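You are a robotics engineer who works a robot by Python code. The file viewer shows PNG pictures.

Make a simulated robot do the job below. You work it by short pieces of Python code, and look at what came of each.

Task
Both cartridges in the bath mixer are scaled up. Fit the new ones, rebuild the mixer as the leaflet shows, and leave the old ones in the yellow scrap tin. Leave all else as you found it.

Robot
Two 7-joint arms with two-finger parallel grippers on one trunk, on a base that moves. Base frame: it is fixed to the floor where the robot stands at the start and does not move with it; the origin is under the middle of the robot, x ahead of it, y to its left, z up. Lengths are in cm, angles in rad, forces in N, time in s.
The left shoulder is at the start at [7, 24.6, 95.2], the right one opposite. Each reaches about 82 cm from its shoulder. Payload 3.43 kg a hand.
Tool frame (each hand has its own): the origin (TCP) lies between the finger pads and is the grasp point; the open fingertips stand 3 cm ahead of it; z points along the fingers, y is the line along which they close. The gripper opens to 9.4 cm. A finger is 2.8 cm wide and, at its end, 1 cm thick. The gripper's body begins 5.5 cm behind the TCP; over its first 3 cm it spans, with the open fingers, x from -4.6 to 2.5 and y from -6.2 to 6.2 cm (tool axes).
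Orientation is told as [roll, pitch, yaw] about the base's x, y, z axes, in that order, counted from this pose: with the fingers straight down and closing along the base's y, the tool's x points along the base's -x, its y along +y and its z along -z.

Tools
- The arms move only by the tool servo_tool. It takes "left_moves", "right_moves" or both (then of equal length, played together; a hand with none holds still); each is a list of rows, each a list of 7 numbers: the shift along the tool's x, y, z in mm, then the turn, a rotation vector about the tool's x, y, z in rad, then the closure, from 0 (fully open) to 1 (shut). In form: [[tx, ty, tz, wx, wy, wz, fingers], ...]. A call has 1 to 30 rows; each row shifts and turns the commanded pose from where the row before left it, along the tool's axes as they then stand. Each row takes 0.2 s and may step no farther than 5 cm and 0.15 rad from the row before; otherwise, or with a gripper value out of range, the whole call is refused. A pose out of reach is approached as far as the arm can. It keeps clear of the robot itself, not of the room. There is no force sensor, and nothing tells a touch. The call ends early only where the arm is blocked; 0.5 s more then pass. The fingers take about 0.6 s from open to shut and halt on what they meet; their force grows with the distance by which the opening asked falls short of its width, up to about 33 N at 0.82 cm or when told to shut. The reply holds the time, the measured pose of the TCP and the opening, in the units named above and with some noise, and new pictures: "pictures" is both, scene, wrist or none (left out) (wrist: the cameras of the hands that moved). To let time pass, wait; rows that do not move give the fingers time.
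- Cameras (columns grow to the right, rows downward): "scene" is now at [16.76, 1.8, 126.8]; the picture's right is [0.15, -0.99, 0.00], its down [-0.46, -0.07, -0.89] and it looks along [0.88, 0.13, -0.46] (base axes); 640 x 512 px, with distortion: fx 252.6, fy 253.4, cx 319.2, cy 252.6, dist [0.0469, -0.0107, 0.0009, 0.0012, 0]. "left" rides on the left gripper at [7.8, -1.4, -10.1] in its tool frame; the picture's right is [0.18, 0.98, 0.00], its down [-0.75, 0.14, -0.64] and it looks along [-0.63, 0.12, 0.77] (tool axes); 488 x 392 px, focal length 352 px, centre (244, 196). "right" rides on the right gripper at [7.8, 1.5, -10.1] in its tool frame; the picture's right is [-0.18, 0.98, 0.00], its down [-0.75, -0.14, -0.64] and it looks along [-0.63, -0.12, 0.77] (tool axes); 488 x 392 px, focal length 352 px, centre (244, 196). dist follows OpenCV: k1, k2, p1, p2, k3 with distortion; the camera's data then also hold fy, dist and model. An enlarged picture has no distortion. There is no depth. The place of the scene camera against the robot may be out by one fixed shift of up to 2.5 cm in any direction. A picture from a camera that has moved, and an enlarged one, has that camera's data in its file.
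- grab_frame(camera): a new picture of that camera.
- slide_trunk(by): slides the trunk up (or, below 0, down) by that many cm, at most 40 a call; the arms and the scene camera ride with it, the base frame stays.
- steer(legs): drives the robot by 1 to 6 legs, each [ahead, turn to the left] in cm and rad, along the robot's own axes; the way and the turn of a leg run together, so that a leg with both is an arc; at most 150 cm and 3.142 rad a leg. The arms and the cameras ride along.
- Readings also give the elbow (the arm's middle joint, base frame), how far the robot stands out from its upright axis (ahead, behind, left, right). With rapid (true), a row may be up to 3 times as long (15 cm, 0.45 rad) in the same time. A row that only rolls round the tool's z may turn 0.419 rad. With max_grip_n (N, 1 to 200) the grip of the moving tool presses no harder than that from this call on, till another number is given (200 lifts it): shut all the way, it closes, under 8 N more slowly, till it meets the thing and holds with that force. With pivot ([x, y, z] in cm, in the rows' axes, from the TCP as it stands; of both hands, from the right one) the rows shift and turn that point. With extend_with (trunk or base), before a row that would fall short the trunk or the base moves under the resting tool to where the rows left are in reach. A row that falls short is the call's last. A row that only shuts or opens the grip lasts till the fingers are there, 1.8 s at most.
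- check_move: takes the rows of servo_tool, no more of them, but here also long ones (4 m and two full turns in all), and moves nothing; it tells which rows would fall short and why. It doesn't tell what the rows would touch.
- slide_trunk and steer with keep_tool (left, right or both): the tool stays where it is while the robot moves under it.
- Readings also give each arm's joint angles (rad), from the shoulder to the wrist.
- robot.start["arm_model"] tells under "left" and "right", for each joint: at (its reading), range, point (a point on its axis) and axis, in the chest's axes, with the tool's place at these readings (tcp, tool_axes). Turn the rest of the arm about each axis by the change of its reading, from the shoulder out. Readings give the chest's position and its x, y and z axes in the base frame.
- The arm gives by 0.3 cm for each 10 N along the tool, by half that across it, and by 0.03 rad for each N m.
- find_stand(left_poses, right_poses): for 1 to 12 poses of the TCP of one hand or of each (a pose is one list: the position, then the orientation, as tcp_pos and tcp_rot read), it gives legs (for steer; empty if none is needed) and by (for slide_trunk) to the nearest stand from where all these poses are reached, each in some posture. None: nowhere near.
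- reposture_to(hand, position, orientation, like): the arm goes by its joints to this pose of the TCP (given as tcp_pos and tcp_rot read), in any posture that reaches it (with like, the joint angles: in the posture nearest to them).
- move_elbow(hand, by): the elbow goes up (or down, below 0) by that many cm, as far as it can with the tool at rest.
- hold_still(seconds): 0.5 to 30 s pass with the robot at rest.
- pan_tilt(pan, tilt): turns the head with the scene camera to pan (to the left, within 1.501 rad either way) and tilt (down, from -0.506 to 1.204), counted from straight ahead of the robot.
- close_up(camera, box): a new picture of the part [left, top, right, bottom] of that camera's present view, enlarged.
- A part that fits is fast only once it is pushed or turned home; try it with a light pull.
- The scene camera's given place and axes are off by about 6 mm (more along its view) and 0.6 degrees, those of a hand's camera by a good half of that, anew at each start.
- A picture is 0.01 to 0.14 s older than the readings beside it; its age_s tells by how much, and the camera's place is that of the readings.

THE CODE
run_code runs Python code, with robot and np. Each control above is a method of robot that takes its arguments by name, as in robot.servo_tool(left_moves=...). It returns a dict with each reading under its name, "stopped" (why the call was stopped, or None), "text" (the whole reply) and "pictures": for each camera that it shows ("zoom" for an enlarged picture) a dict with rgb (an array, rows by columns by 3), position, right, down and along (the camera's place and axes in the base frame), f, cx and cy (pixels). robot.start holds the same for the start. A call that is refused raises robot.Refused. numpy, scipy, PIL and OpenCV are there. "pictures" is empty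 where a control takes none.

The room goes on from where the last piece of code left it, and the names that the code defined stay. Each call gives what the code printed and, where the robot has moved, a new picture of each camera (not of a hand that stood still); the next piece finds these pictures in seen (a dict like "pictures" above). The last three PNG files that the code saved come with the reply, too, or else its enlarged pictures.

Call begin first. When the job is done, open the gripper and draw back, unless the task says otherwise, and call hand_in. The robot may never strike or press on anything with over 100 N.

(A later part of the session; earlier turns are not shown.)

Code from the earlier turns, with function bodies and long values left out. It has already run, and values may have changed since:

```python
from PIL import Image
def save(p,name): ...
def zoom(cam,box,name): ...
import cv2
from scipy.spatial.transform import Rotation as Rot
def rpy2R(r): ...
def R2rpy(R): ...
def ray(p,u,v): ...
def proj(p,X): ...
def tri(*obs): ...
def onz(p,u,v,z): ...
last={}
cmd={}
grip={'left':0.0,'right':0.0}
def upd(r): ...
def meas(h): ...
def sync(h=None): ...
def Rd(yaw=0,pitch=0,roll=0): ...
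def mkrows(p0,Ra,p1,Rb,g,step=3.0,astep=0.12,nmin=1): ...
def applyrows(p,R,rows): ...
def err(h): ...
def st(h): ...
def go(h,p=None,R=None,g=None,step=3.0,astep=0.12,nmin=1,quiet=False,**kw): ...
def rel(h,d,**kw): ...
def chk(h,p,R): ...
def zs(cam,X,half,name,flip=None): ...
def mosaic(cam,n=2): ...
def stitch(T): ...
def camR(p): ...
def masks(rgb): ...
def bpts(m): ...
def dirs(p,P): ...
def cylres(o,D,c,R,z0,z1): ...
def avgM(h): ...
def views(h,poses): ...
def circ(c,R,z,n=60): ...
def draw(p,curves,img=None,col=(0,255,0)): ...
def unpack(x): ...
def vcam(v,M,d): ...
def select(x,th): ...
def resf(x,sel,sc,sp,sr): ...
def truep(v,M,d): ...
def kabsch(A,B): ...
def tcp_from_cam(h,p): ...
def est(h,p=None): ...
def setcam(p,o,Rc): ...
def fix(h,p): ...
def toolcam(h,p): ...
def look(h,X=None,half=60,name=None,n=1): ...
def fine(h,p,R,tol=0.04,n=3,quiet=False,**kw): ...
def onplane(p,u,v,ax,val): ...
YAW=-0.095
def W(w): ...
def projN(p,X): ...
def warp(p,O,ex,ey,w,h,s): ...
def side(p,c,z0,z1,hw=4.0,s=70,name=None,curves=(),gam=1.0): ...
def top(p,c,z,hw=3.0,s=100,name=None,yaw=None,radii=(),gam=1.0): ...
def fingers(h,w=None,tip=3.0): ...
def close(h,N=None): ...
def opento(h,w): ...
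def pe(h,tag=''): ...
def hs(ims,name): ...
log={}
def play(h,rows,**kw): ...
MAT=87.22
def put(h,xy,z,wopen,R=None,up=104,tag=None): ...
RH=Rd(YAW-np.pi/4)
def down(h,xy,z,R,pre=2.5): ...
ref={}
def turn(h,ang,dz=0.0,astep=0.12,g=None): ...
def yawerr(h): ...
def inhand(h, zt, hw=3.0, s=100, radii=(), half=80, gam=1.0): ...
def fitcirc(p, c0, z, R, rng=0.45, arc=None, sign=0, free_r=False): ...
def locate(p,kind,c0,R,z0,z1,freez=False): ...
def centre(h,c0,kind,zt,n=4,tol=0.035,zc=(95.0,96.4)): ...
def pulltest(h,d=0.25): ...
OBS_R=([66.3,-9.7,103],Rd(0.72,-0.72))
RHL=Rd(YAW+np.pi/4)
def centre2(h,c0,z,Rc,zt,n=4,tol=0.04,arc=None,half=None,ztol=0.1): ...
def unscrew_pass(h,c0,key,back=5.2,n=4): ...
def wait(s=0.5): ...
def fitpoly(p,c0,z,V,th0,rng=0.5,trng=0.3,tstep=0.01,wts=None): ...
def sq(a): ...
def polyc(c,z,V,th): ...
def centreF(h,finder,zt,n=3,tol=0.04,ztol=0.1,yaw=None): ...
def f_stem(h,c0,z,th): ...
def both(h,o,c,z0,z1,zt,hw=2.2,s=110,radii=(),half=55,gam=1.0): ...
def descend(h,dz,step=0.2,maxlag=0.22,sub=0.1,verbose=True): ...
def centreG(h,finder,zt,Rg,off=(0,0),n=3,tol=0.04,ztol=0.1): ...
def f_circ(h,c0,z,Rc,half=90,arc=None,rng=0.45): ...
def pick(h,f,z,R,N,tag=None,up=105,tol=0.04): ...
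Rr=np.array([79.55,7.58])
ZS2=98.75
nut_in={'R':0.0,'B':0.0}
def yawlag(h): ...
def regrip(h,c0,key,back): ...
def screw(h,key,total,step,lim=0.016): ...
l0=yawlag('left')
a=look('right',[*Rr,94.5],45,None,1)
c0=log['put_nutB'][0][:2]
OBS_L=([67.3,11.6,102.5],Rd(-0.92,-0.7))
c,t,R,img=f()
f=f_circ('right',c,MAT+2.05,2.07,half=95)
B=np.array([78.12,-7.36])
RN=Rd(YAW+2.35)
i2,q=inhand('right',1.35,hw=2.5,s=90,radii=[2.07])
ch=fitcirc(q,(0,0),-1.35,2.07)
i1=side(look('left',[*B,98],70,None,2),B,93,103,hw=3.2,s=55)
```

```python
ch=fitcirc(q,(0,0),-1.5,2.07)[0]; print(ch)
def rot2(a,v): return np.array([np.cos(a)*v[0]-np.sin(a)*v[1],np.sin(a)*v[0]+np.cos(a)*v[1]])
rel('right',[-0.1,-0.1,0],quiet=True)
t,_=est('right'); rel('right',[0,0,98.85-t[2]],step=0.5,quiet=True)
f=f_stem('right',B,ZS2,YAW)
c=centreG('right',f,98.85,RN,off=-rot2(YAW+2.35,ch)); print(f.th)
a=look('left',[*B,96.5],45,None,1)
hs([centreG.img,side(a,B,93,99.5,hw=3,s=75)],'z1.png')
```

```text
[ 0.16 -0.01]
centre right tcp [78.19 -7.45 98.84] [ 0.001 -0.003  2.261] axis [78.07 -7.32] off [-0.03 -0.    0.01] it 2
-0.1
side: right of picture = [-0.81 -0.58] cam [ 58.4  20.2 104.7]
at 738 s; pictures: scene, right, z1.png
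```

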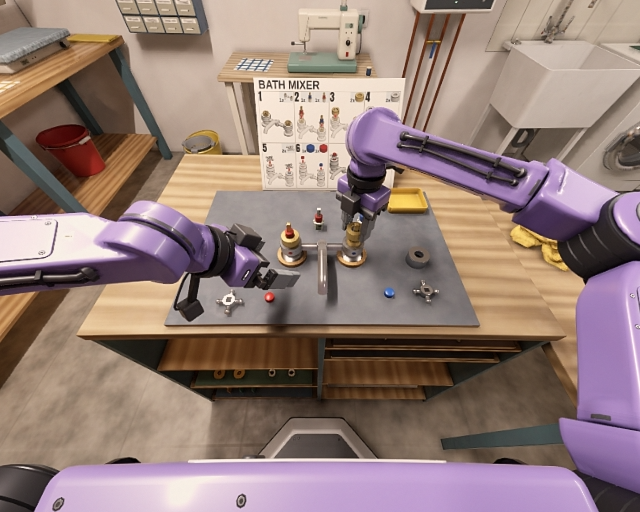

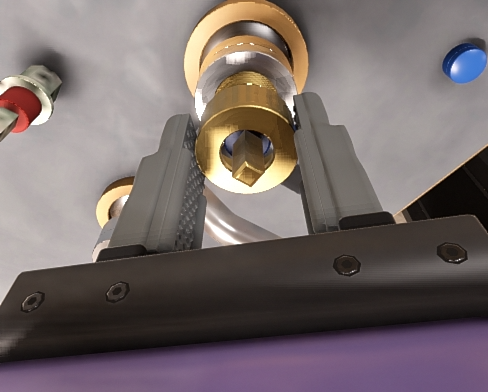

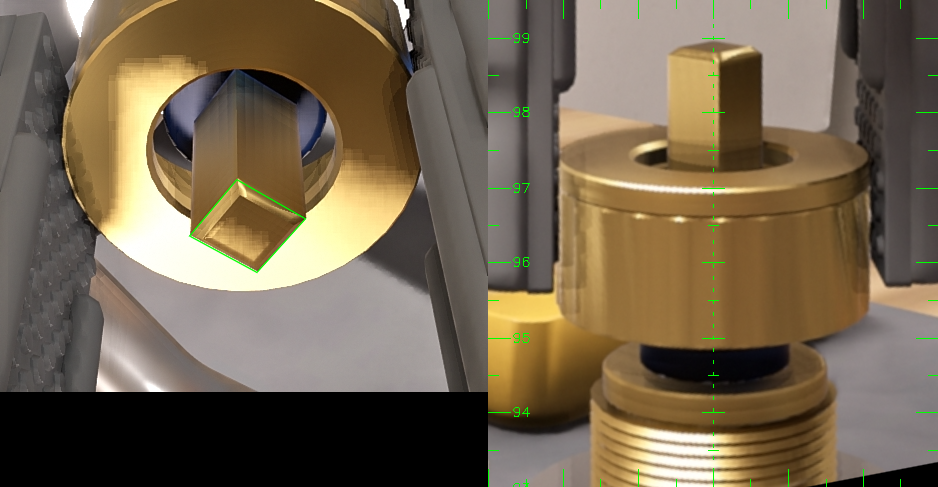

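```python
def turnp(h,ang,piv,dz=0.0,astep=0.12):
    n=int(np.ceil(abs(ang)/astep-1e-9)); g=grip[h]; rows=[];p,R=cmd[h]; C=p+R@np.array(piv)
    for i in range(n):
        Q=Rot.from_rotvec([0,0,ang/n]).as_matrix(); R2=Q@R; p2=C+Q@(p-C)+np.array([0,0,dz/n])
        rows+=mkrows(p,R,p2,R2,g,step=5,astep=1); p,R=p2,R2
    return play(h,rows)
ok=descend('right',2.2,step=0.2,maxlag=0.2); t,_=pe('right')
if not ok and t[2]<97.2:
    for k in range(4):
        turnp('right',-0.8,(-0.15,0,0),dz=-0.02); nut_in['B']+=0.8; t,_=est('right'); print(nut_in['B'],t.round(2),err('right')[0].round(2),err('right')[1].round(3),last['right_joint angles'][6])
    rel('right',[0,0,0.22],step=0.1,quiet=True)
    print('free?',pulltest('right'))
a=look('left',[*B,94.5],45,None,1)
hs([side(a,B,91.5,98,hw=3,s=75),side(ref['nutB'],B,91.5,98,hw=3,s=75)],'z1.png')
```

```text
descend: held up 98.66(0.01) 98.58(0.14) 98.38(0.14) 98.04(-0.00) 97.88(0.04) 97.76(0.12) 97.55(0.11) 97.35(0.11) 97.13(0.09) 96.92(0.08) 96.92(0.28)
 right est [78.18 -7.52 96.92] [ 0.001 -0.003  2.259] cmd [78.23 -7.41 96.85] w 4.14 q7 -0.684
0.8 [78.17 -7.54 96.9 ] [ 0.07 -0.08  0.08] [ 0.002 -0.001  0.001] 0.042
1.6 [77.98 -7.46 96.9 ] [ 0.01 -0.1   0.08] [ 0.001 -0.003  0.002] 0.745
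2.4000000000000004 [78.02 -7.37 96.83] [-0.04 -0.08  0.03] [-0.003 -0.005  0.   ] 1.442
3.2 [78.04 -7.3  96.83] [-0.01 -0.1   0.04] [-0.004 -0.004  0.002] 2.114
   pull: rise 0.03
free? False
side: right of picture = [-0.81 -0.58] cam [ 58.5  20.2 104.7]
side: right of picture = [-0.81 -0.59] cam [ 58.2  20.1 103.3]
at 755 s; pictures: scene, right, z1.png
```

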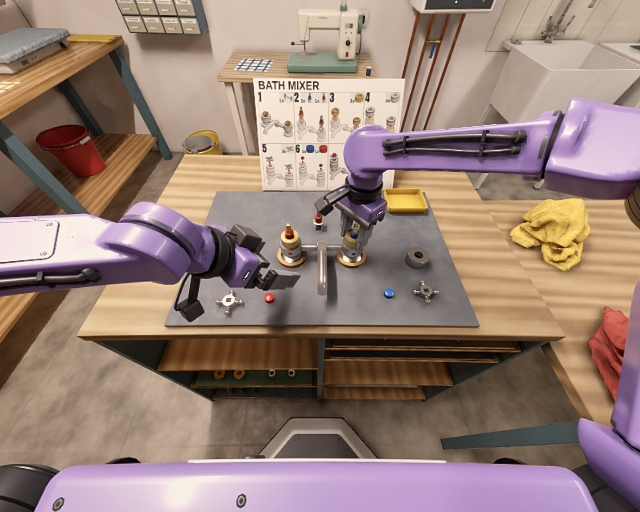

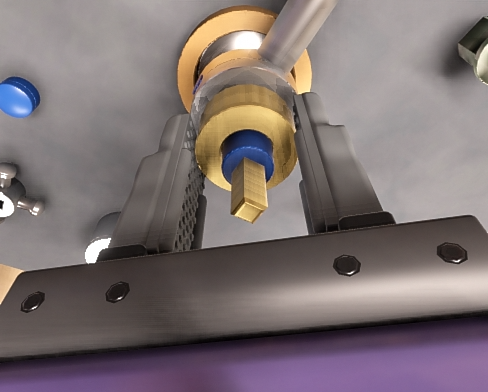

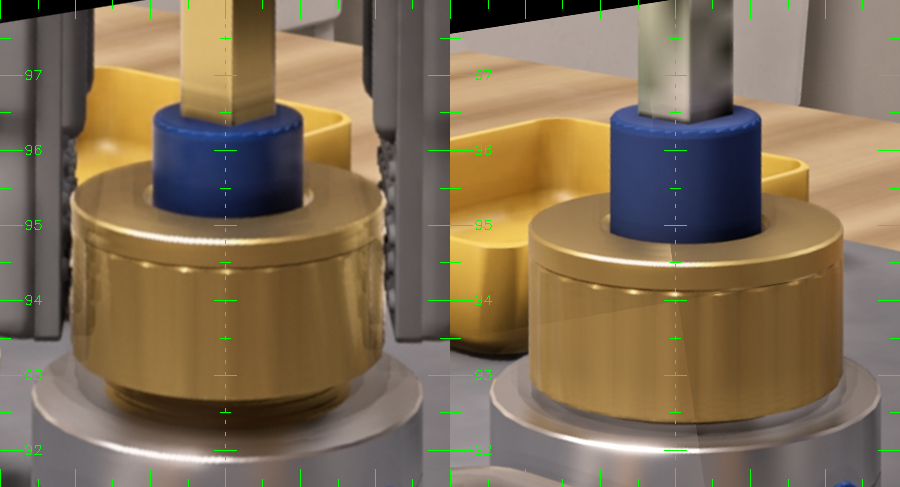

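```python
hit=False
for tot,stp in [(5.0,1.0),(5.0,1.0),(3.4,0.85)]:
    regrip('right',B,'B',tot)
    if screw('right','B',tot,stp): hit=True; break
print(hit,nut_in)
a=look('left',[*B,94.5],45,None,1)
hs([side(a,B,91.5,98,hw=3,s=75),side(ref['nutB'],B,91.5,98,hw=3,s=75)],'z1.png')
```

```text
centre right tcp [78.12 -7.41 96.76] [-0.003 -0.    -2.23 ] axis [78.08 -7.42] off [-0.04 -0.01  0.02] it 3 sc 0.89
right closed w 4.1
4.20:0.001 5.20:0.003 6.20:-0.000 7.20:-0.001 8.20:0.004 q7 2.136
centre right tcp [78.05 -7.46 96.72] [ 0.005 -0.    -2.231] axis [78.13 -7.44] off [ 0.08  0.02 -0.05] it 4 sc 0.94
right closed w 4.13
9.20:0.001 10.20:0.001 11.20:0.001 12.20:0.001 13.20:0.003 q7 2.138
centre right tcp [78.   -7.45 96.54] [-0.002 -0.     2.454] axis [78.03 -7.43] off [0.03 0.02 0.01] it 2 sc 0.96
right closed w 4.07
14.05:0.001 14.90:0.000 15.75:-0.000 16.60:-0.003 q7 2.145
False {'R': 19.48000000000003, 'B': 16.599999999999998}
side: right of picture = [-0.81 -0.58] cam [ 58.4  20.2 104.6]
side: right of picture = [-0.81 -0.59] cam [ 58.2  20.1 103.3]
at 809 s; pictures: scene, right, z1.png
```

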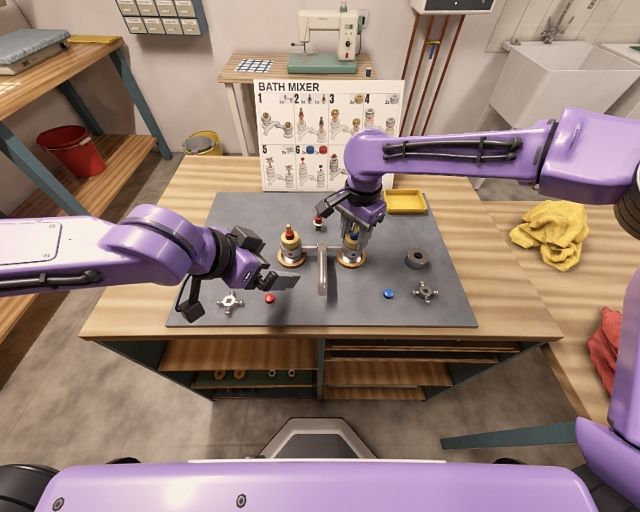

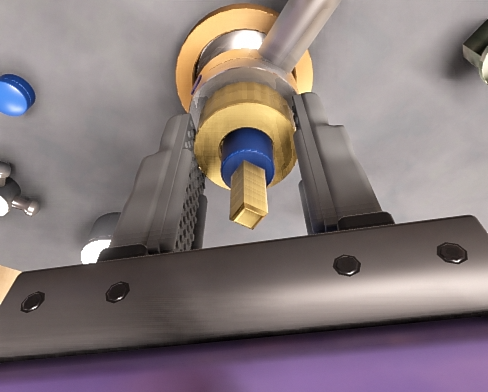

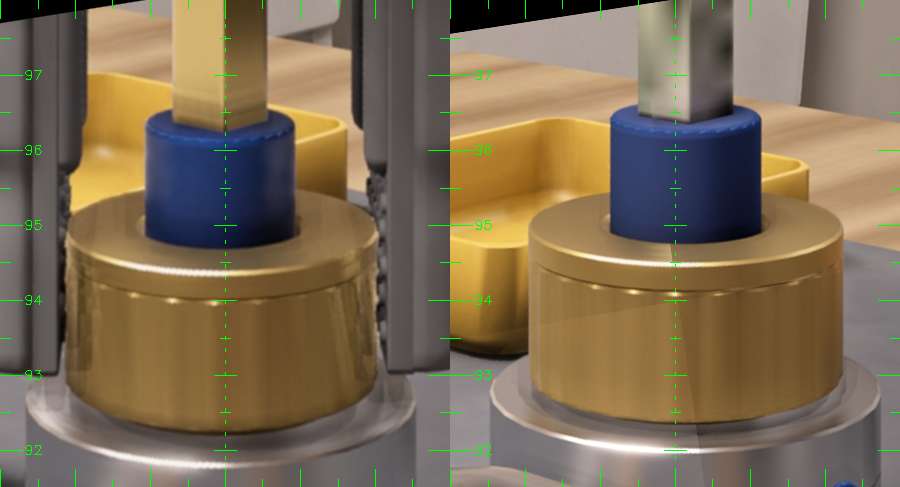

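```python
regrip('right',B,'B',3.6)
l0=np.mean([yawlag('right')])
hit=screw('right','B',1.2,0.4)
strips=[];out=[]
def strip(h):
    z=robot.close_up(camera=h,box=[200,72,290,144])['pictures']['zoom']['rgb']; return z[40:200]
for k in range(24):
    turn('right',-0.1,dz=-0.0024,astep=0.05); nut_in['B']+=0.1; l=yawlag('right')-l0; out.append('%.1f:%.3f'%(nut_in['B'],l))
    if k%2==0 or l>0.012: strips.append(cv2.putText(strip('right').copy(),out[-1],(5,15),0,0.5,(0,255,0),1))
    if l>0.019: break
print(' '.join(out),last['right_joint angles'][6])
Image.fromarray(np.vstack(strips[-7:])).save('z1.png')
```

```text
centre right tcp [78.03 -7.45 96.47] [ 0.    -0.     2.654] axis [78.01 -7.39] off [-0.02  0.06 -0.01] it 4 sc 0.97
right closed w 4.09
17.00:-0.002 17.40:0.001 17.80:0.001 q7 0.059
17.9:0.003 18.0:0.001 18.1:0.001 18.2:0.003 18.3:0.003 18.4:0.001 18.5:0.001 18.6:0.004 18.7:0.004 18.8:0.011 18.9:0.012 19.0:0.010 19.1:0.013 19.2:0.018 19.3:0.014 19.4:0.012 19.5:0.017 19.6:0.018 19.7:0.014 19.8:0.013 19.9:0.023 1.878
at 838 s; pictures: scene, right, z1.png
```

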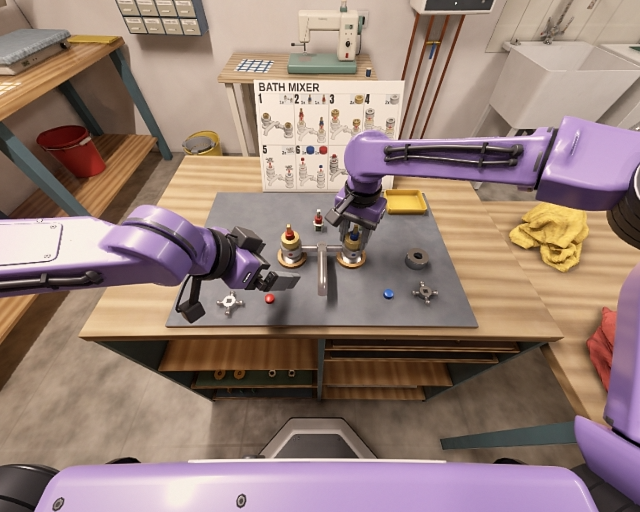

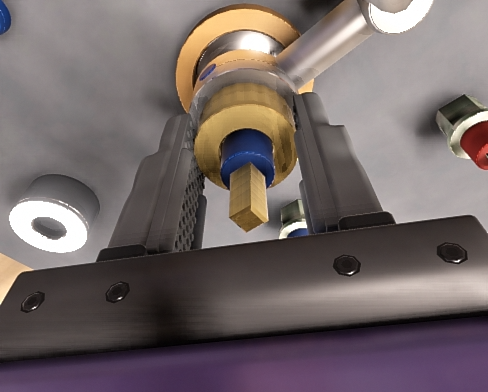

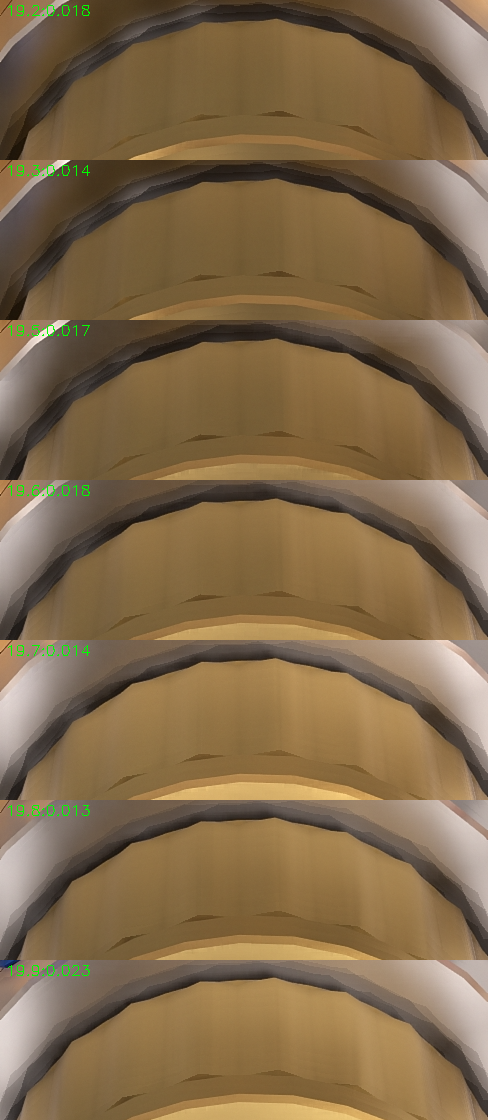

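```python
turn('right',0.018,astep=0.02)
print('free?',pulltest('right',0.2))
opento('right',6.0)
rel('right',[0,0,3],step=1,quiet=True); rel('right',[0,0,5],quiet=True)
a=look('left',[*B,94.5],45,None,1)
hs([side(a,B,91.5,98,hw=3,s=90),side(ref['nutB'],B,91.5,98,hw=3,s=90)],'z1.png')
c0=log['put_shrB'][0][:2]
go('right',[*c0,105],RH,g=W(6.8),quiet=True)
fine('right',[*c0,95],RH,n=0); wait(1)
f=f_circ('right',c0,MAT+2.85,2.44,half=80); c,t,R,img=f(); print(c,c0)
hs([img],'z2.png')
```

```text
pull: rise 0.01
free? False
side: right of picture = [-0.81 -0.58] cam [ 58.4  20.2 104.6]
side: right of picture = [-0.81 -0.59] cam [ 58.2  20.1 103.3]
right at [ 74.89 -23.22  94.94] [ 0.001  0.002 -0.879] resid [0.21 0.07 0.06] [-0.002 -0.001 -0.001] it 0 w 6.81 q7 1.927
[ 75.066 -23.164] [ 75.096 -23.154]
at 848 s; pictures: scene, right, z1.png, z2.png
```

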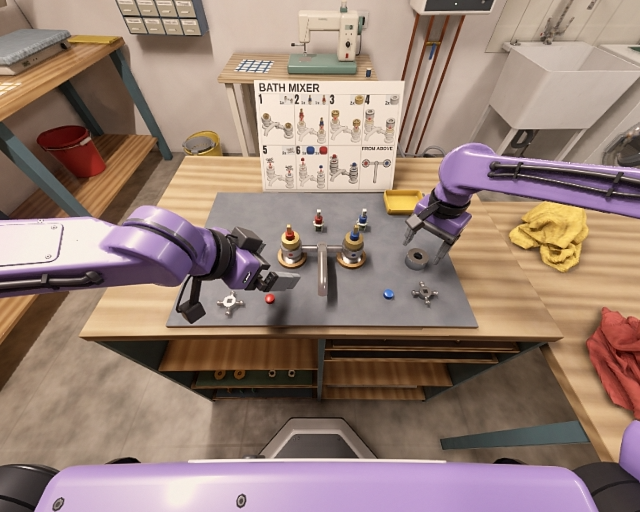

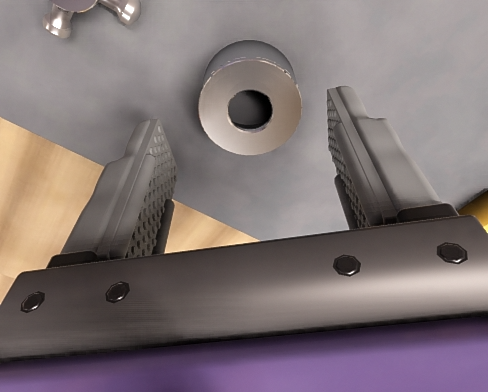

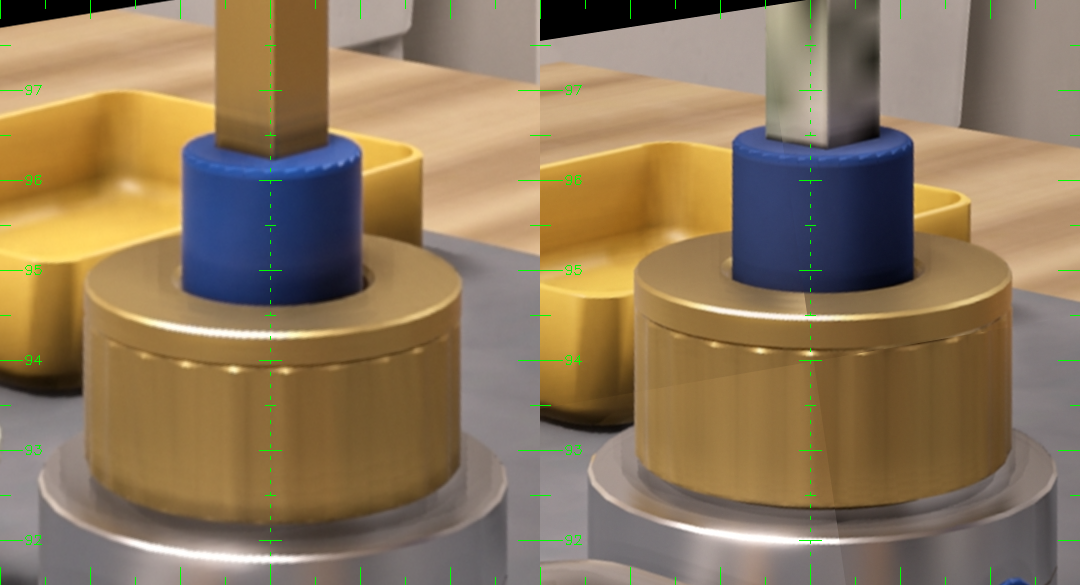

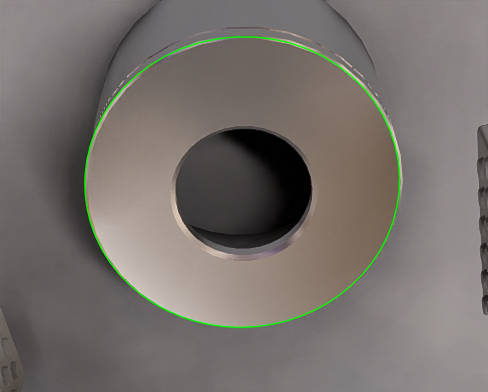

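```python
def shroud_over(h,o,c,V,RG,tag):
    f=f_circ(h,c,MAT+2.85,2.44,half=110)
    pick(h,f,MAT+3.8,RG,20,tag,up=107)
    dzt=log['pick_'+tag][0][2]-(MAT+2.85)
    _,q=inhand(h,dzt,hw=2.8,s=80,half=110); ch=fitcirc(q,(0,0),-dzt,2.44)[0]; print('in hand',ch,dzt)
    off=-rot2(R2rpy(RG)[2],ch)
    go(h,[*(V+off),107],RG,quiet=True)
    fine(h,[*(V+off),dzt+2.85+99.5],RG,n=1,step=1)
    z=dzt+2.85+95.3
    t,_=est(h); rel(h,[0,0,z-t[2]],step=0.5,quiet=True)
    f=f_stem(h,V,ZS2,YAW)
    centreG(h,f,z,RG,off=off); print(f.th)
    a=look(o,[*V,96.5],48,None,1)
    hs([centreG.img,side(a,V,93,99.5,hw=3.2,s=70)],'z1.png')
shroud_over('right','left',c,B,RH,'shrB')
```

```text
centre right tcp [ 75.15 -23.21  90.98] [ 0.001  0.003 -0.88 ] axis [ 75.13 -23.17] off [-0.02  0.03  0.04] it 0
right closed w 4.75
picked right est [ 75.13 -23.21  90.94] [ 0.002  0.004 -0.88 ] cmd [ 75.22 -23.26  90.65] w 4.75 q7 1.909
in hand [0.1  0.02] 0.8735911534402163
right at [ 78.13  -7.35 103.3 ] [-0.005  0.002 -0.88 ] resid [-0.09  0.06 -0.08] [ 0.002 -0.005 -0.001] it 1 w 4.75 q7 2.101
centre right tcp [78.07 -7.29 99.09] [ 0.002 -0.005 -0.88 ] axis [78.18 -7.46] off [ 0.03 -0.11 -0.07] it 3
-0.121
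side: right of picture = [-0.81 -0.58] cam [ 58.4  20.2 104.7]
at 863 s; pictures: scene, right, z1.png
```

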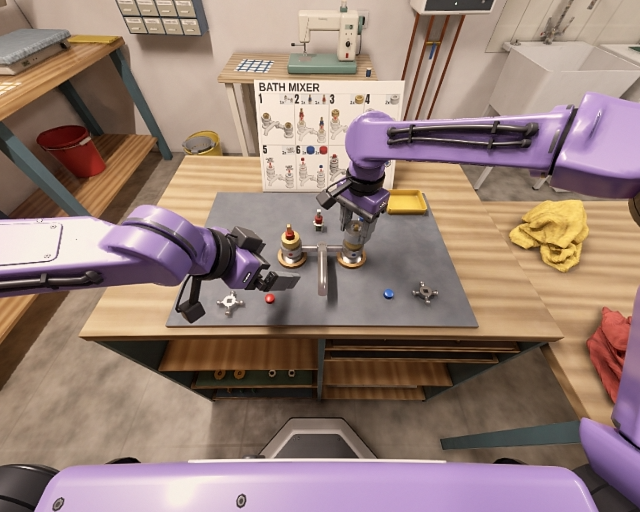

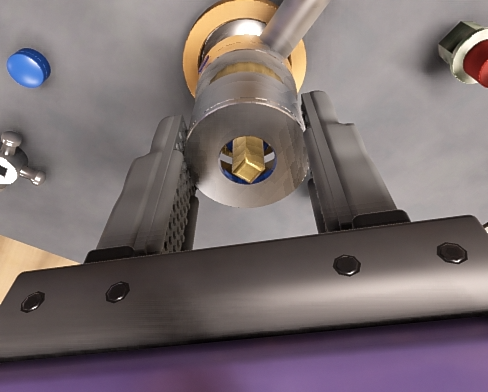

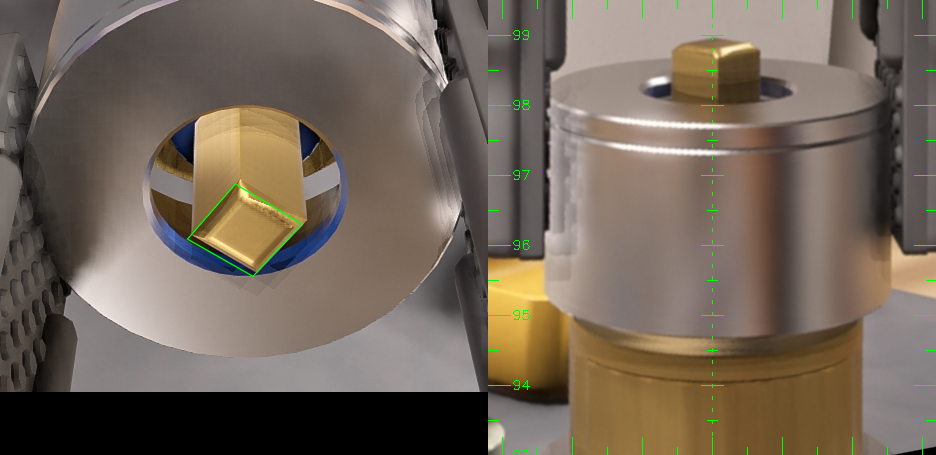

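```python
rel('right',[0.04,-0.04,0],nmin=2,quiet=True)
ok=descend('right',2.75,step=0.2,maxlag=0.25); t,_=pe('right')
a=look('left',[*B,95],55,None,1)
hs([side(a,B,91,99,hw=3.2,s=70)],'z1.png')
```

```text
descend: held up 98.91(0.11) 98.78(0.18) 98.52(0.11) 98.26(0.05) 98.02(0.00) 97.91(0.10) 97.77(0.15) 97.54(0.11) 97.29(0.06) 97.05(0.02) 96.91(0.07) 96.65(0.01) 96.62(0.18) 96.64(0.39)
 right est [78.1  -7.43 96.64] [ 0.002  0.002 -0.88 ] cmd [78.26 -7.44 96.07] w 4.75 q7 2.084
side: right of picture = [-0.81 -0.58] cam [ 58.3  20.2 104.6]
at 874 s; pictures: scene, right, z1.png
```

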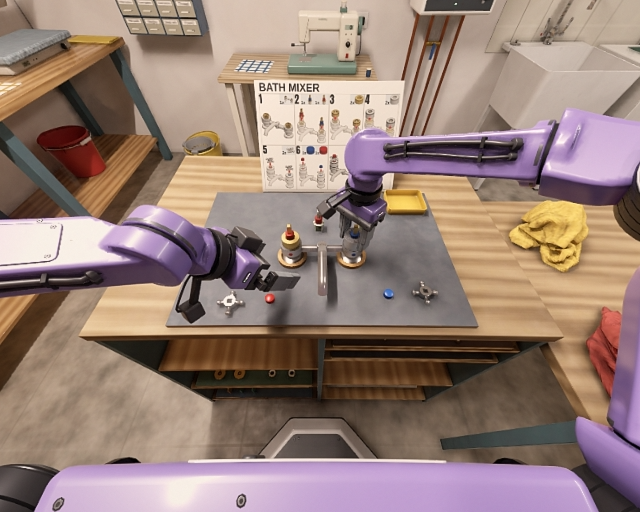

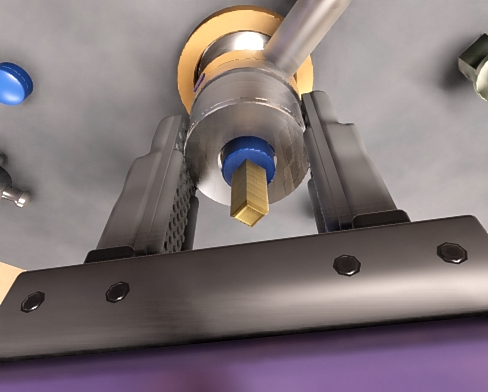

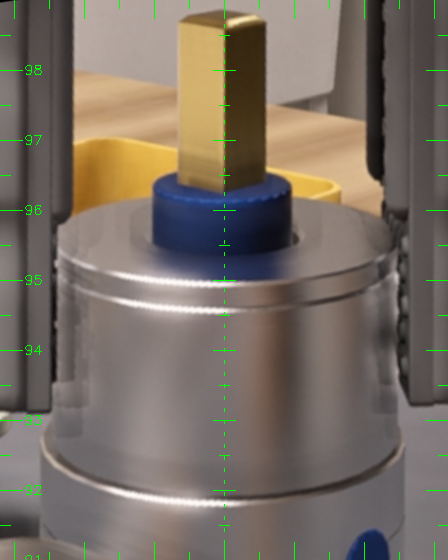

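```python
def release(h,w,back=0.3):
    rel(h,[0,0,back],step=0.1,quiet=True)
    w0=last[h+'_gripper_width']; play(h,[[0,0,0,0,0,0,W(w0+0.6)]]*2); opento(h,w)
    rel(h,[0,0,3],step=1,quiet=True); rel(h,[0,0,107-cmd[h][0][2]],quiet=True)
def left_works():
    go('left',[70,15,108],OBS_L[1],quiet=True); go('left',[76,18,108],Rd(YAW),quiet=True)
    go('right',[74,-13,108],Rd(YAW),g=0,quiet=True); go('right',[67.5,-11,107],OBS_R[1],quiet=True); go('right',*OBS_R)
def right_works():
    go('right',[69,-14,108],OBS_R[1],quiet=True); go('right',[74,-18,108],Rd(YAW),quiet=True)
    go('left',[75,15,108],Rd(YAW),g=0,quiet=True); go('left',[69,13.5,107],OBS_L[1],quiet=True); go('left',*OBS_L)
release('right',7.0)
left_works()
c0=log['put_shrR'][0][:2]+0.25*np.array([np.cos(.69),np.sin(.69)])
go('left',[*c0,105],RHL,g=W(6.8),quiet=True)
fine('left',[*c0,95],RHL,n=0); wait(1)
f=f_circ('left',c0,MAT+2.85,2.44,half=80); c,t,R,img=f(); print(c,c0)
hs([img],'z1.png')
```

```text
right pos [ 66.18  -9.6  103.26] rot [-0.009 -0.725  0.73 ] w 9.37 err [-0.12  0.1   0.26] [-0.002 -0.008  0.004] q [ 2.12  1.25  1.3   2.47 -1.29 -1.09  0.78]
left at [83.41 22.04 94.95] [ 0.002 -0.002  0.689] resid [-0.28  0.18  0.05] [-0.002  0.     0.001] it 0 w 6.81 q7 1.641
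[83.309 22.239] [83.129 22.219]
at 892 s; pictures: scene, right, left, z1.png
```

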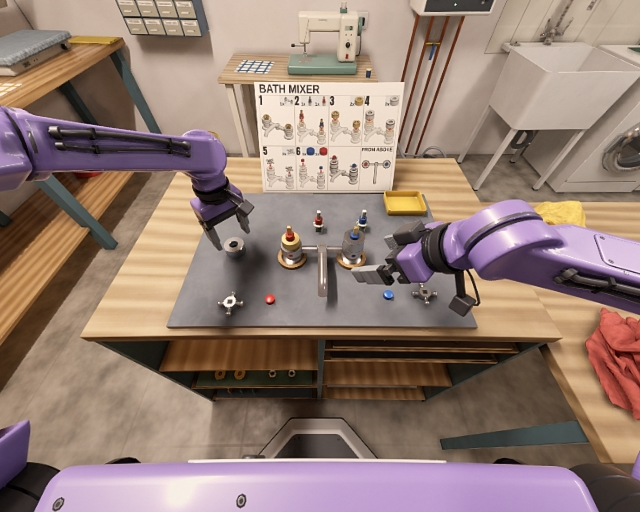

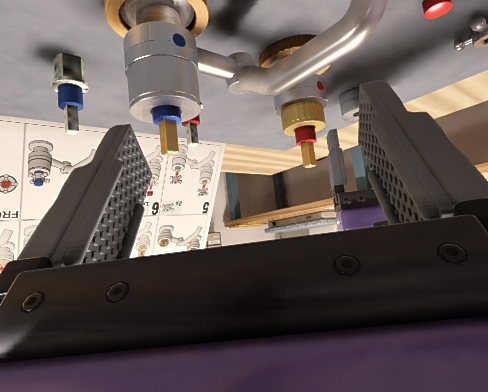

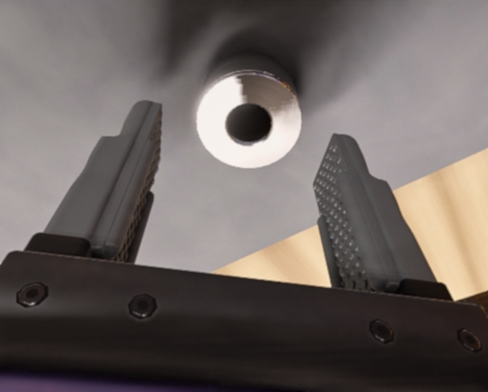

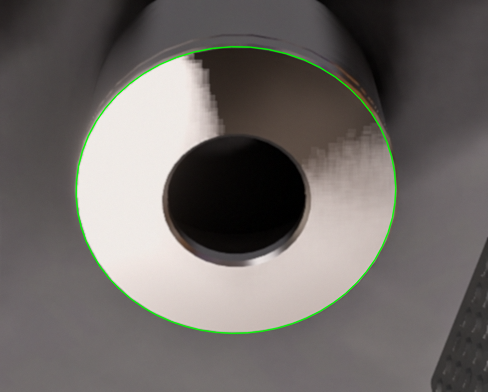

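```python
Rr=np.array([79.53,7.55])
shroud_over('left','right',c,Rr,RHL,'shrR')
```

```text
centre left tcp [83.27 22.35 91.05] [ 0.002 -0.002  0.695] axis [83.27 22.33] off [ 0.   -0.03 -0.03] it 2
left closed w 4.76
picked left est [83.3  22.26 91.09] [-0.003 -0.005  0.689] cmd [83.46 22.36 91.23] w 4.76 q7 1.611
in hand [0.01 0.03] 1.0199804623813549
left at [ 79.53   7.47 103.45] [-0.    -0.006  0.691] resid [ 0.01  0.05 -0.08] [-0.004  0.005 -0.001] it 1 w 4.76 q7 1.873
centre left tcp [79.58  7.66 99.21] [-0.     0.007  0.69 ] axis [79.55  7.67] off [-0.02 -0.02 -0.04] it 2
-0.216
side: right of picture = [ 0.72 -0.69] cam [ 55.9 -17.  106. ]
at 908 s; pictures: scene, left, z1.png
```

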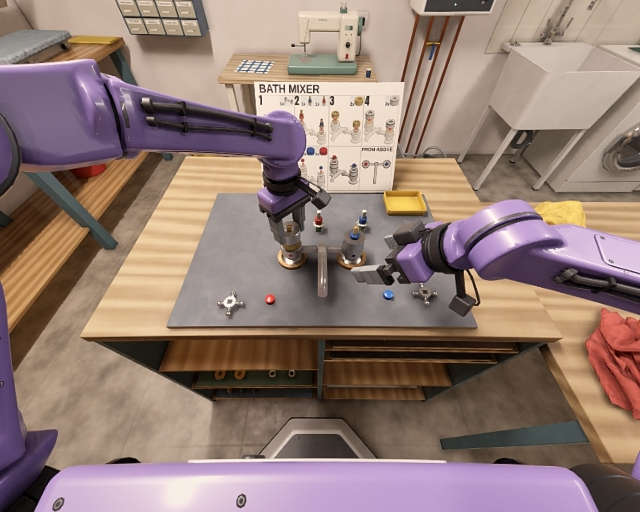

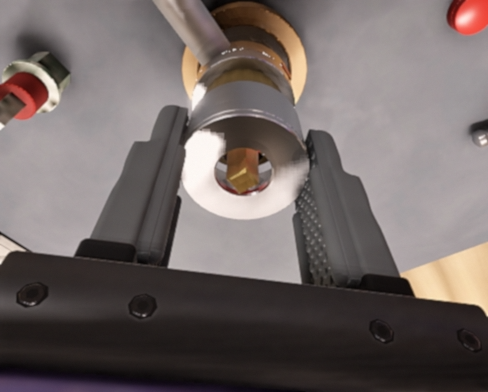

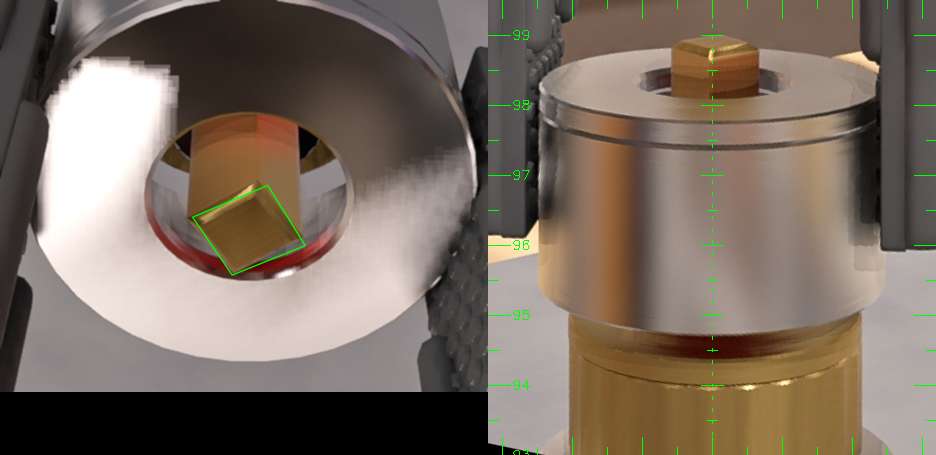

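```python
rel('left',[-0.01,-0.07,0],nmin=2,quiet=True)
ok=descend('left',2.8,step=0.2,maxlag=0.28); t,_=pe('left')
a=look('right',[*Rr,95],55,None,1)
i0=side(a,Rr,91,99,hw=3.2,s=55)
if t[2]<96.85:
    release('left',7.0)
    c0=log['put_hanR'][0][:2]
    go('left',[*c0,105],RHL,g=W(5.8),quiet=True)
    fine('left',[*c0,93.5],RHL,n=0); wait(1)
    b=look('left',[*c0,MAT+1.78],70,None,1)
    c,th,sc=fitpoly(b,c0,MAT+1.78,sq(1.17),YAW,trng=0.2); c2=fitcirc(b,c0,MAT+1.78,1.27)[0]; print(c,th,sc,c2,c0)
    hs([i0,draw(b,[polyc(c,MAT+1.78,sq(1.17),th),circ(c2,1.27,MAT+1.78)])],'z1.png')
else: hs([i0],'z1.png')
```

```text
descend ok 98.96(-0.14) 98.87(-0.02) 98.53(-0.17) 98.53(0.04) 98.34(0.04) 98.03(-0.06) 97.80(-0.10) 97.66(-0.03) 97.62(0.13) 97.15(-0.15) 96.99(-0.10) 96.77(-0.13) 96.73(0.03) 96.72(0.23)
 left est [79.5   7.57 96.72] [-0.002  0.004  0.69 ] cmd [79.64  7.63 96.65] w 4.76 q7 1.829
side: right of picture = [ 0.72 -0.69] cam [ 55.9 -17.  106.1]
left at [67.62 21.66 93.51] [ 0.001 -0.005  0.697] resid [-0.03 -0.13 -0.01] [-0.004  0.003 -0.007] it 0 w 5.77 q7 2.124
[67.538 21.648] -0.10100000000000012 1.1279551982879639 [67.513 21.633] [67.593 21.533]
at 928 s; pictures: scene, left, z1.png
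```

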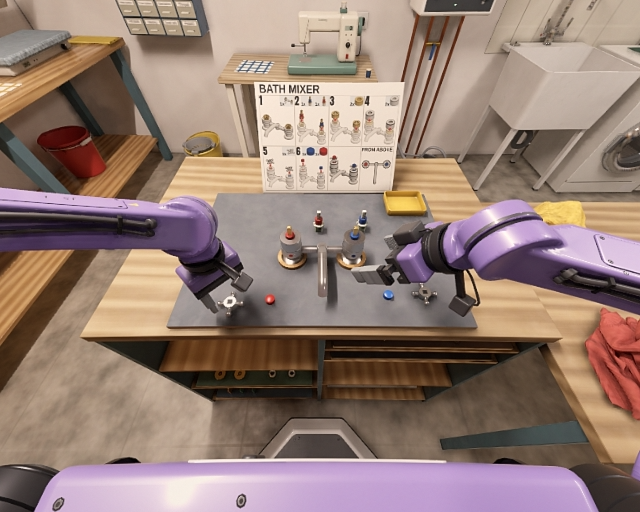

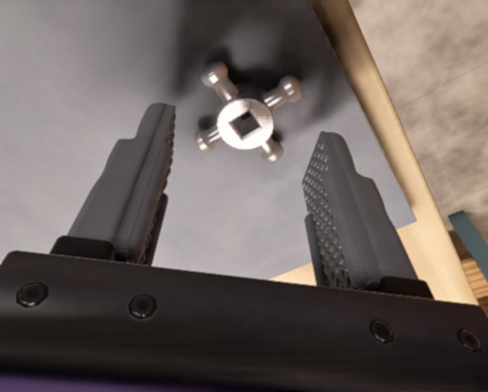

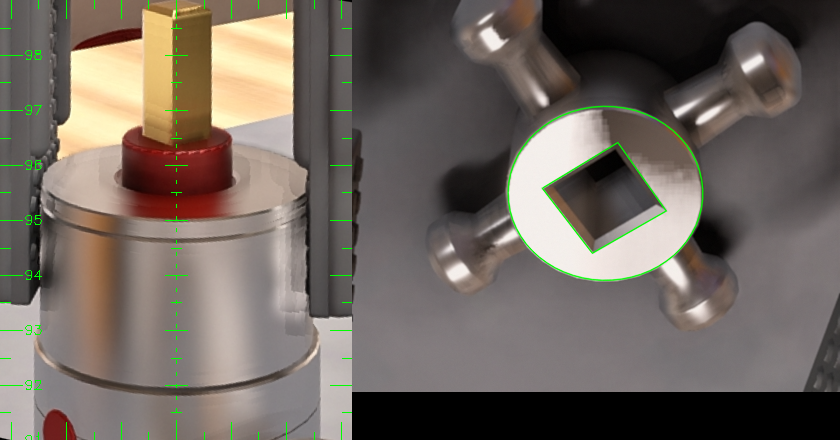

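```python
def f_sq(h,c0,z,a,th,half=70,trng=0.1):
    def f():
        p=look(h,[*f.c,z],half,None,1); t,R=p['tcp']
        c,th1,sc=fitpoly(p,f.c,z,sq(a),th,trng=trng); f.th=th1; f.c=c
        return c,t,R,draw(p,[polyc(c,z,sq(a),th1)])
    f.c=np.array(c0[:2],float)
    return f
def handle_over(h,o,c,th,V,sgn,tag):
    RG=Rd(th+sgn*np.pi/4)
    pick(h,f_sq(h,c,MAT+1.78,1.17,th),MAT+3.2,RG,15,tag,up=106.5)
    dzt=log['pick_'+tag][0][2]-(MAT+1.78)
    go(h,[*V,106.5],Rd(YAW+sgn*np.pi/4),quiet=True)
    fine(h,[*V,106],Rd(YAW+sgn*np.pi/4),n=0,quiet=True)
    _,q=inhand(h,dzt,half=60); ch,tha,sc=fitpoly(q,(0,0),-dzt,sq(1.17),-sgn*np.pi/4,trng=0.1); print('in hand',ch,tha+sgn*np.pi/4,dzt)
    p=look(h,[*V,97.5],60,None,2); t,R=p['tcp']
    cs,ths,sc=fitpoly(p,V,ZS2,sq(0.89),YAW,trng=0.06); cr=fitcirc(p,V,95.65,2.44)[0]; cc=fitcirc(p,V,96.42,0.95,arc=(0,1.5),rng=0.25)[0]
    print('stem',cs,ths,'shroud',cr,'collar',cc,'tcp',t)
    i0=cv2.resize(draw(p,[polyc(cs,ZS2,sq(.89),ths),circ(cr,2.44,95.65),circ(cc,0.95,96.42)]),(560,450),interpolation=cv2.INTER_AREA)
    return dict(ch=ch,tha=tha,dzt=dzt,cs=cs,ths=ths,cr=cr,cc=cc,i0=i0,t=t)
HH=handle_over('left','right',c,th,Rr,1,'hanR')
hs([HH['i0']],'z1.png')
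```

```text
centre left tcp [67.58 21.63 90.45] [-0.001  0.007  0.683] axis [67.58 21.61] off [ 0.01 -0.02 -0.03] it 2
left closed w 4.31
picked left est [67.62 21.63 90.42] [-0.001  0.006  0.683] cmd [67.8  21.87 90.69] w 4.31 q7 2.114
in hand [0.035 0.035] -0.03700000000000003 1.4171278927998117
stem [79.585  7.605] -0.124 shroud [79.56  7.56] collar [79.53  7.63] tcp [ 79.649   7.606 105.99 ]
at 939 s; pictures: scene, left, z1.png
```

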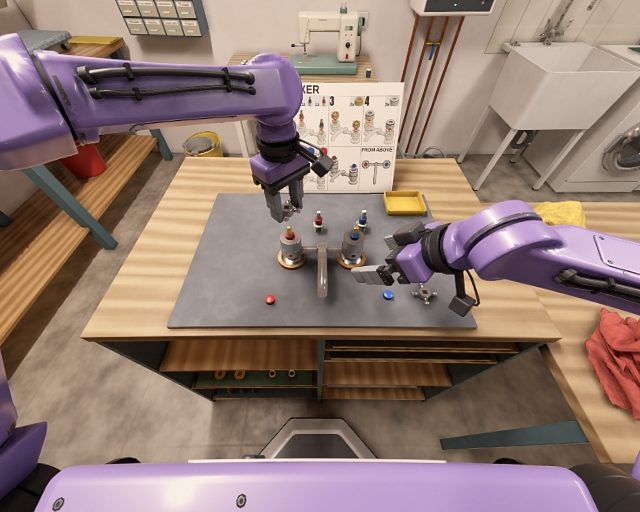

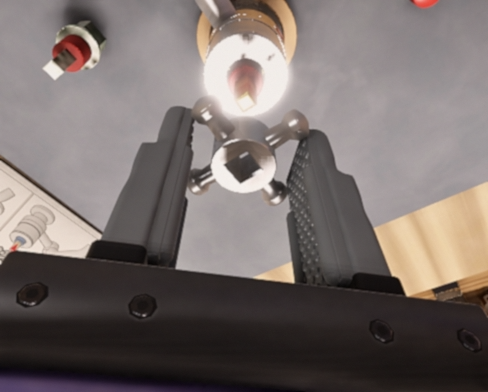

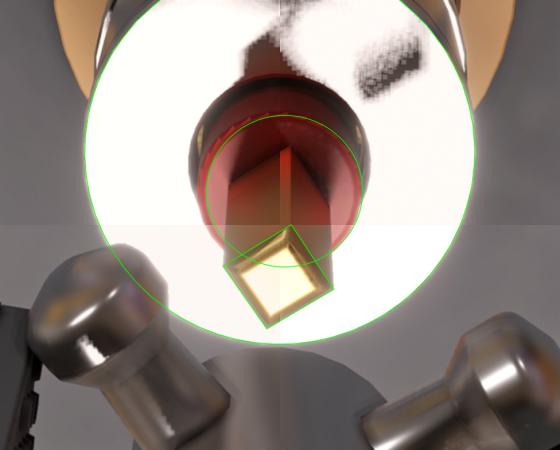

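```python
def handle_hover(h,o,V,HH,ths,gap=0.3):
    yaw=ths-HH['tha']; RG=Rd(yaw); off=-rot2(yaw,HH['ch']); d=HH['cs']-HH['cr']; z=98.85+gap+1.78+HH['dzt']
    t,R=est(h); go(h,cmd[h][0]+np.r_[HH['cs']+off-t[:2],0],RG@R.T@cmd[h][1],quiet=True)
    t,_=est(h); rel(h,[0,0,z-t[2]],step=0.6,quiet=True)
    f=f_circ(h,V,95.65,2.44,half=85,arc=(0,1.7))
    centreG(h,f,z,RG,off=off+0.7*d)
    a=look(o,[*V,98.7],36,None,1)
    hs([centreG.img,side(a,V,96,101.3,hw=2.4,s=95)],'z1.png')
handle_hover('left','right',Rr,HH,-0.108)
```

```text
centre left tcp [ 79.64   7.6  102.2 ] [-0.001 -0.001  0.716] axis [79.54  7.55] off [-0.09 -0.07  0.15] it 3
side: right of picture = [ 0.72 -0.69] cam [ 55.9 -17.  106. ]
at 943 s; pictures: scene, left, z1.png
```

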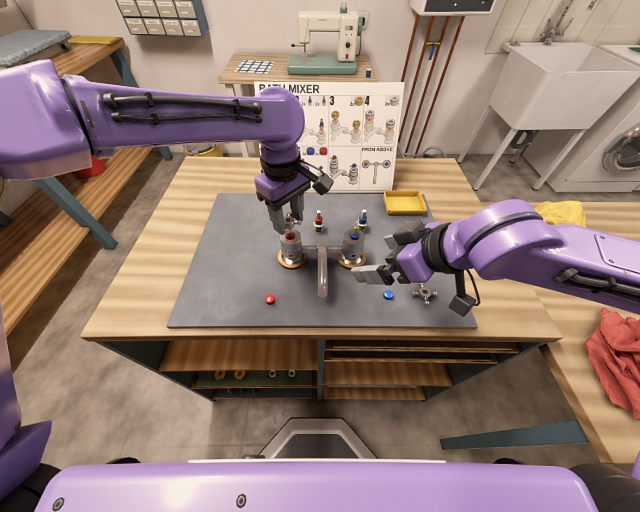

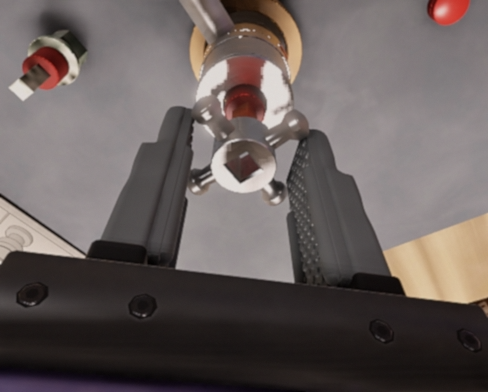

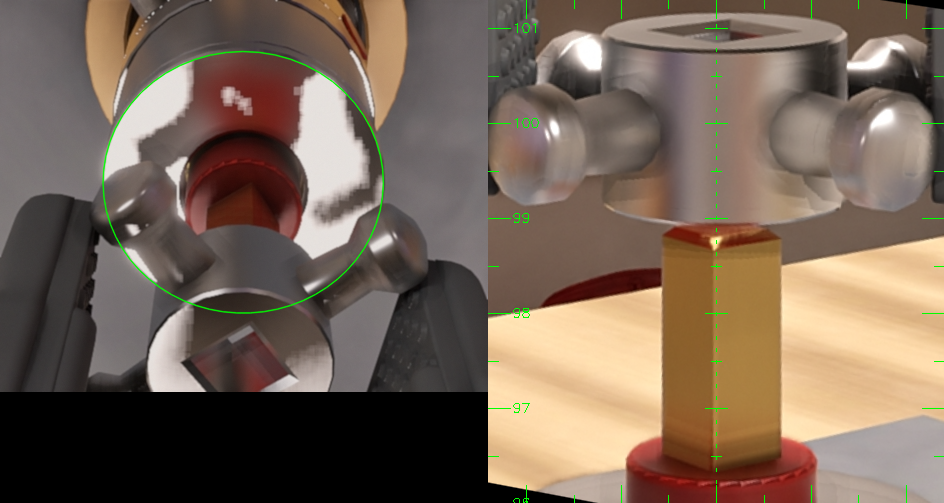

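```python
rel('left',[-0.055,0,0],nmin=2,quiet=True)
ok=descend('left',0.9,step=0.15,maxlag=0.35)
if ok: ok=descend('left',2.1,step=0.2,maxlag=0.3)
t,_=pe('left')
a=look('right',[*Rr,97.5],45,None,1)
hs([side(a,Rr,94.5,100.5,hw=3.2,s=75)],'z1.png')
```

```text
descend ok 102.13(-0.01) 101.98(-0.00) 101.94(0.10) 101.75(0.06) 101.56(0.02) 101.54(0.15)
descend ok 101.24(-0.11) 101.03(-0.13) 100.85(-0.11) 100.66(-0.11) 100.53(-0.06) 100.22(-0.18) 100.07(-0.13) 99.73(-0.28) 99.57(-0.25) 99.57(-0.06) 99.59(0.15)
 left est [79.57  7.57 99.59] [-0.004 -0.004  0.718] cmd [79.63  7.57 99.54] w 4.26 q7 2.098
side: right of picture = [ 0.72 -0.69] cam [ 55.9 -17.  106.1]
at 956 s; pictures: scene, left, z1.png
```

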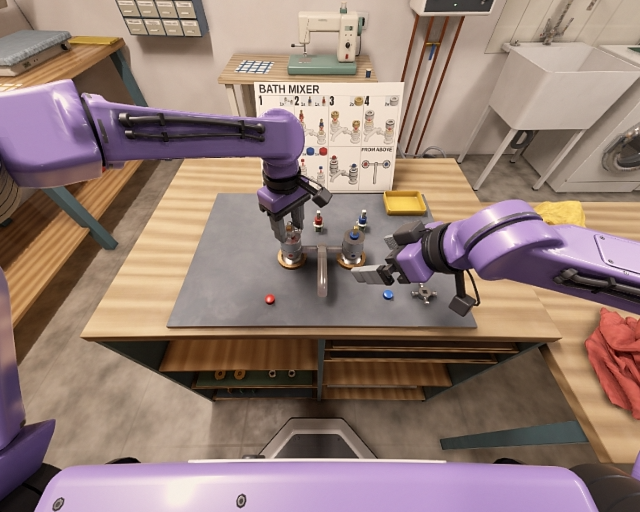

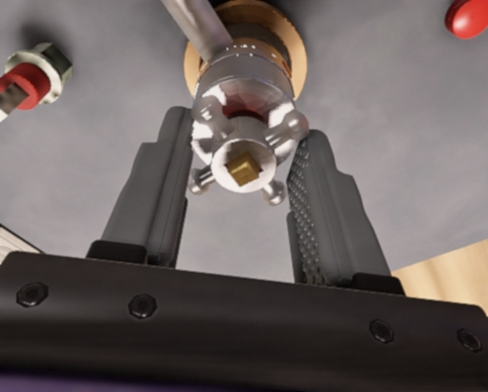

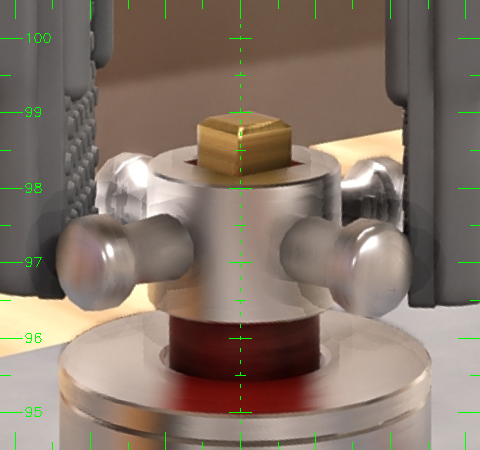

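```python
release('left',6.2,back=0.35)
right_works()
c0=log['put_hanB'][0][:2]
go('right',[*c0,105],RH,g=W(5.8),quiet=True)
fine('right',[*c0,93.5],RH,n=0); wait(1)
b=look('right',[*c0,MAT+1.78],70,None,1)
c,th,sc=fitpoly(b,c0,MAT+1.78,sq(1.17),YAW,trng=0.2); c2=fitcirc(b,c0,MAT+1.78,1.27)[0]; print(c,th,sc,c2,c0)
i0=draw(b,[polyc(c,MAT+1.78,sq(1.17),th),circ(c2,1.27,MAT+1.78)])
assert np.linalg.norm(c-c2)<0.1 and sc>0.7
HH=handle_over('right','left',c,th,B,-1,'hanB')
hs([i0,HH['i0']],'z1.png')
```

```text
left pos [ 67.14  11.39 102.31] rot [ 0.002 -0.707 -0.906] w 9.37 err [-0.16 -0.21 -0.19] [-0.005 -0.005  0.015] q [ 2.17  1.13  1.23  2.49 -1.39 -1.05  0.94]
right at [ 66.14 -22.02  93.25] [-0.    -0.001 -0.88 ] resid [-0.03 -0.06  0.25] [ 0.001  0.001 -0.   ] it 0 w 5.75 q7 2.171
[ 66.076 -22.166] -0.10700000000000012 0.7570558786392212 [ 66.071 -22.096] [ 66.111 -22.076]
centre right tcp [ 66.09 -22.25  90.39] [-0.004  0.004 -0.891] axis [ 66.13 -22.21] off [0.04 0.04 0.03] it 3
right closed w 4.29
picked right est [ 66.29 -22.16  90.29] [-0.005  0.006 -0.89 ] cmd [ 66.14 -22.2   90.22] w 4.29 q7 2.155
in hand [ 0.025 -0.015] -0.017000000000000015 1.291081298853527
stem [78.08 -7.41] -0.132 shroud [78.03 -7.47] collar [77.95 -7.17] tcp [ 78.105  -7.347 105.868]
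at 985 s; pictures: scene, right, left, z1.png
```

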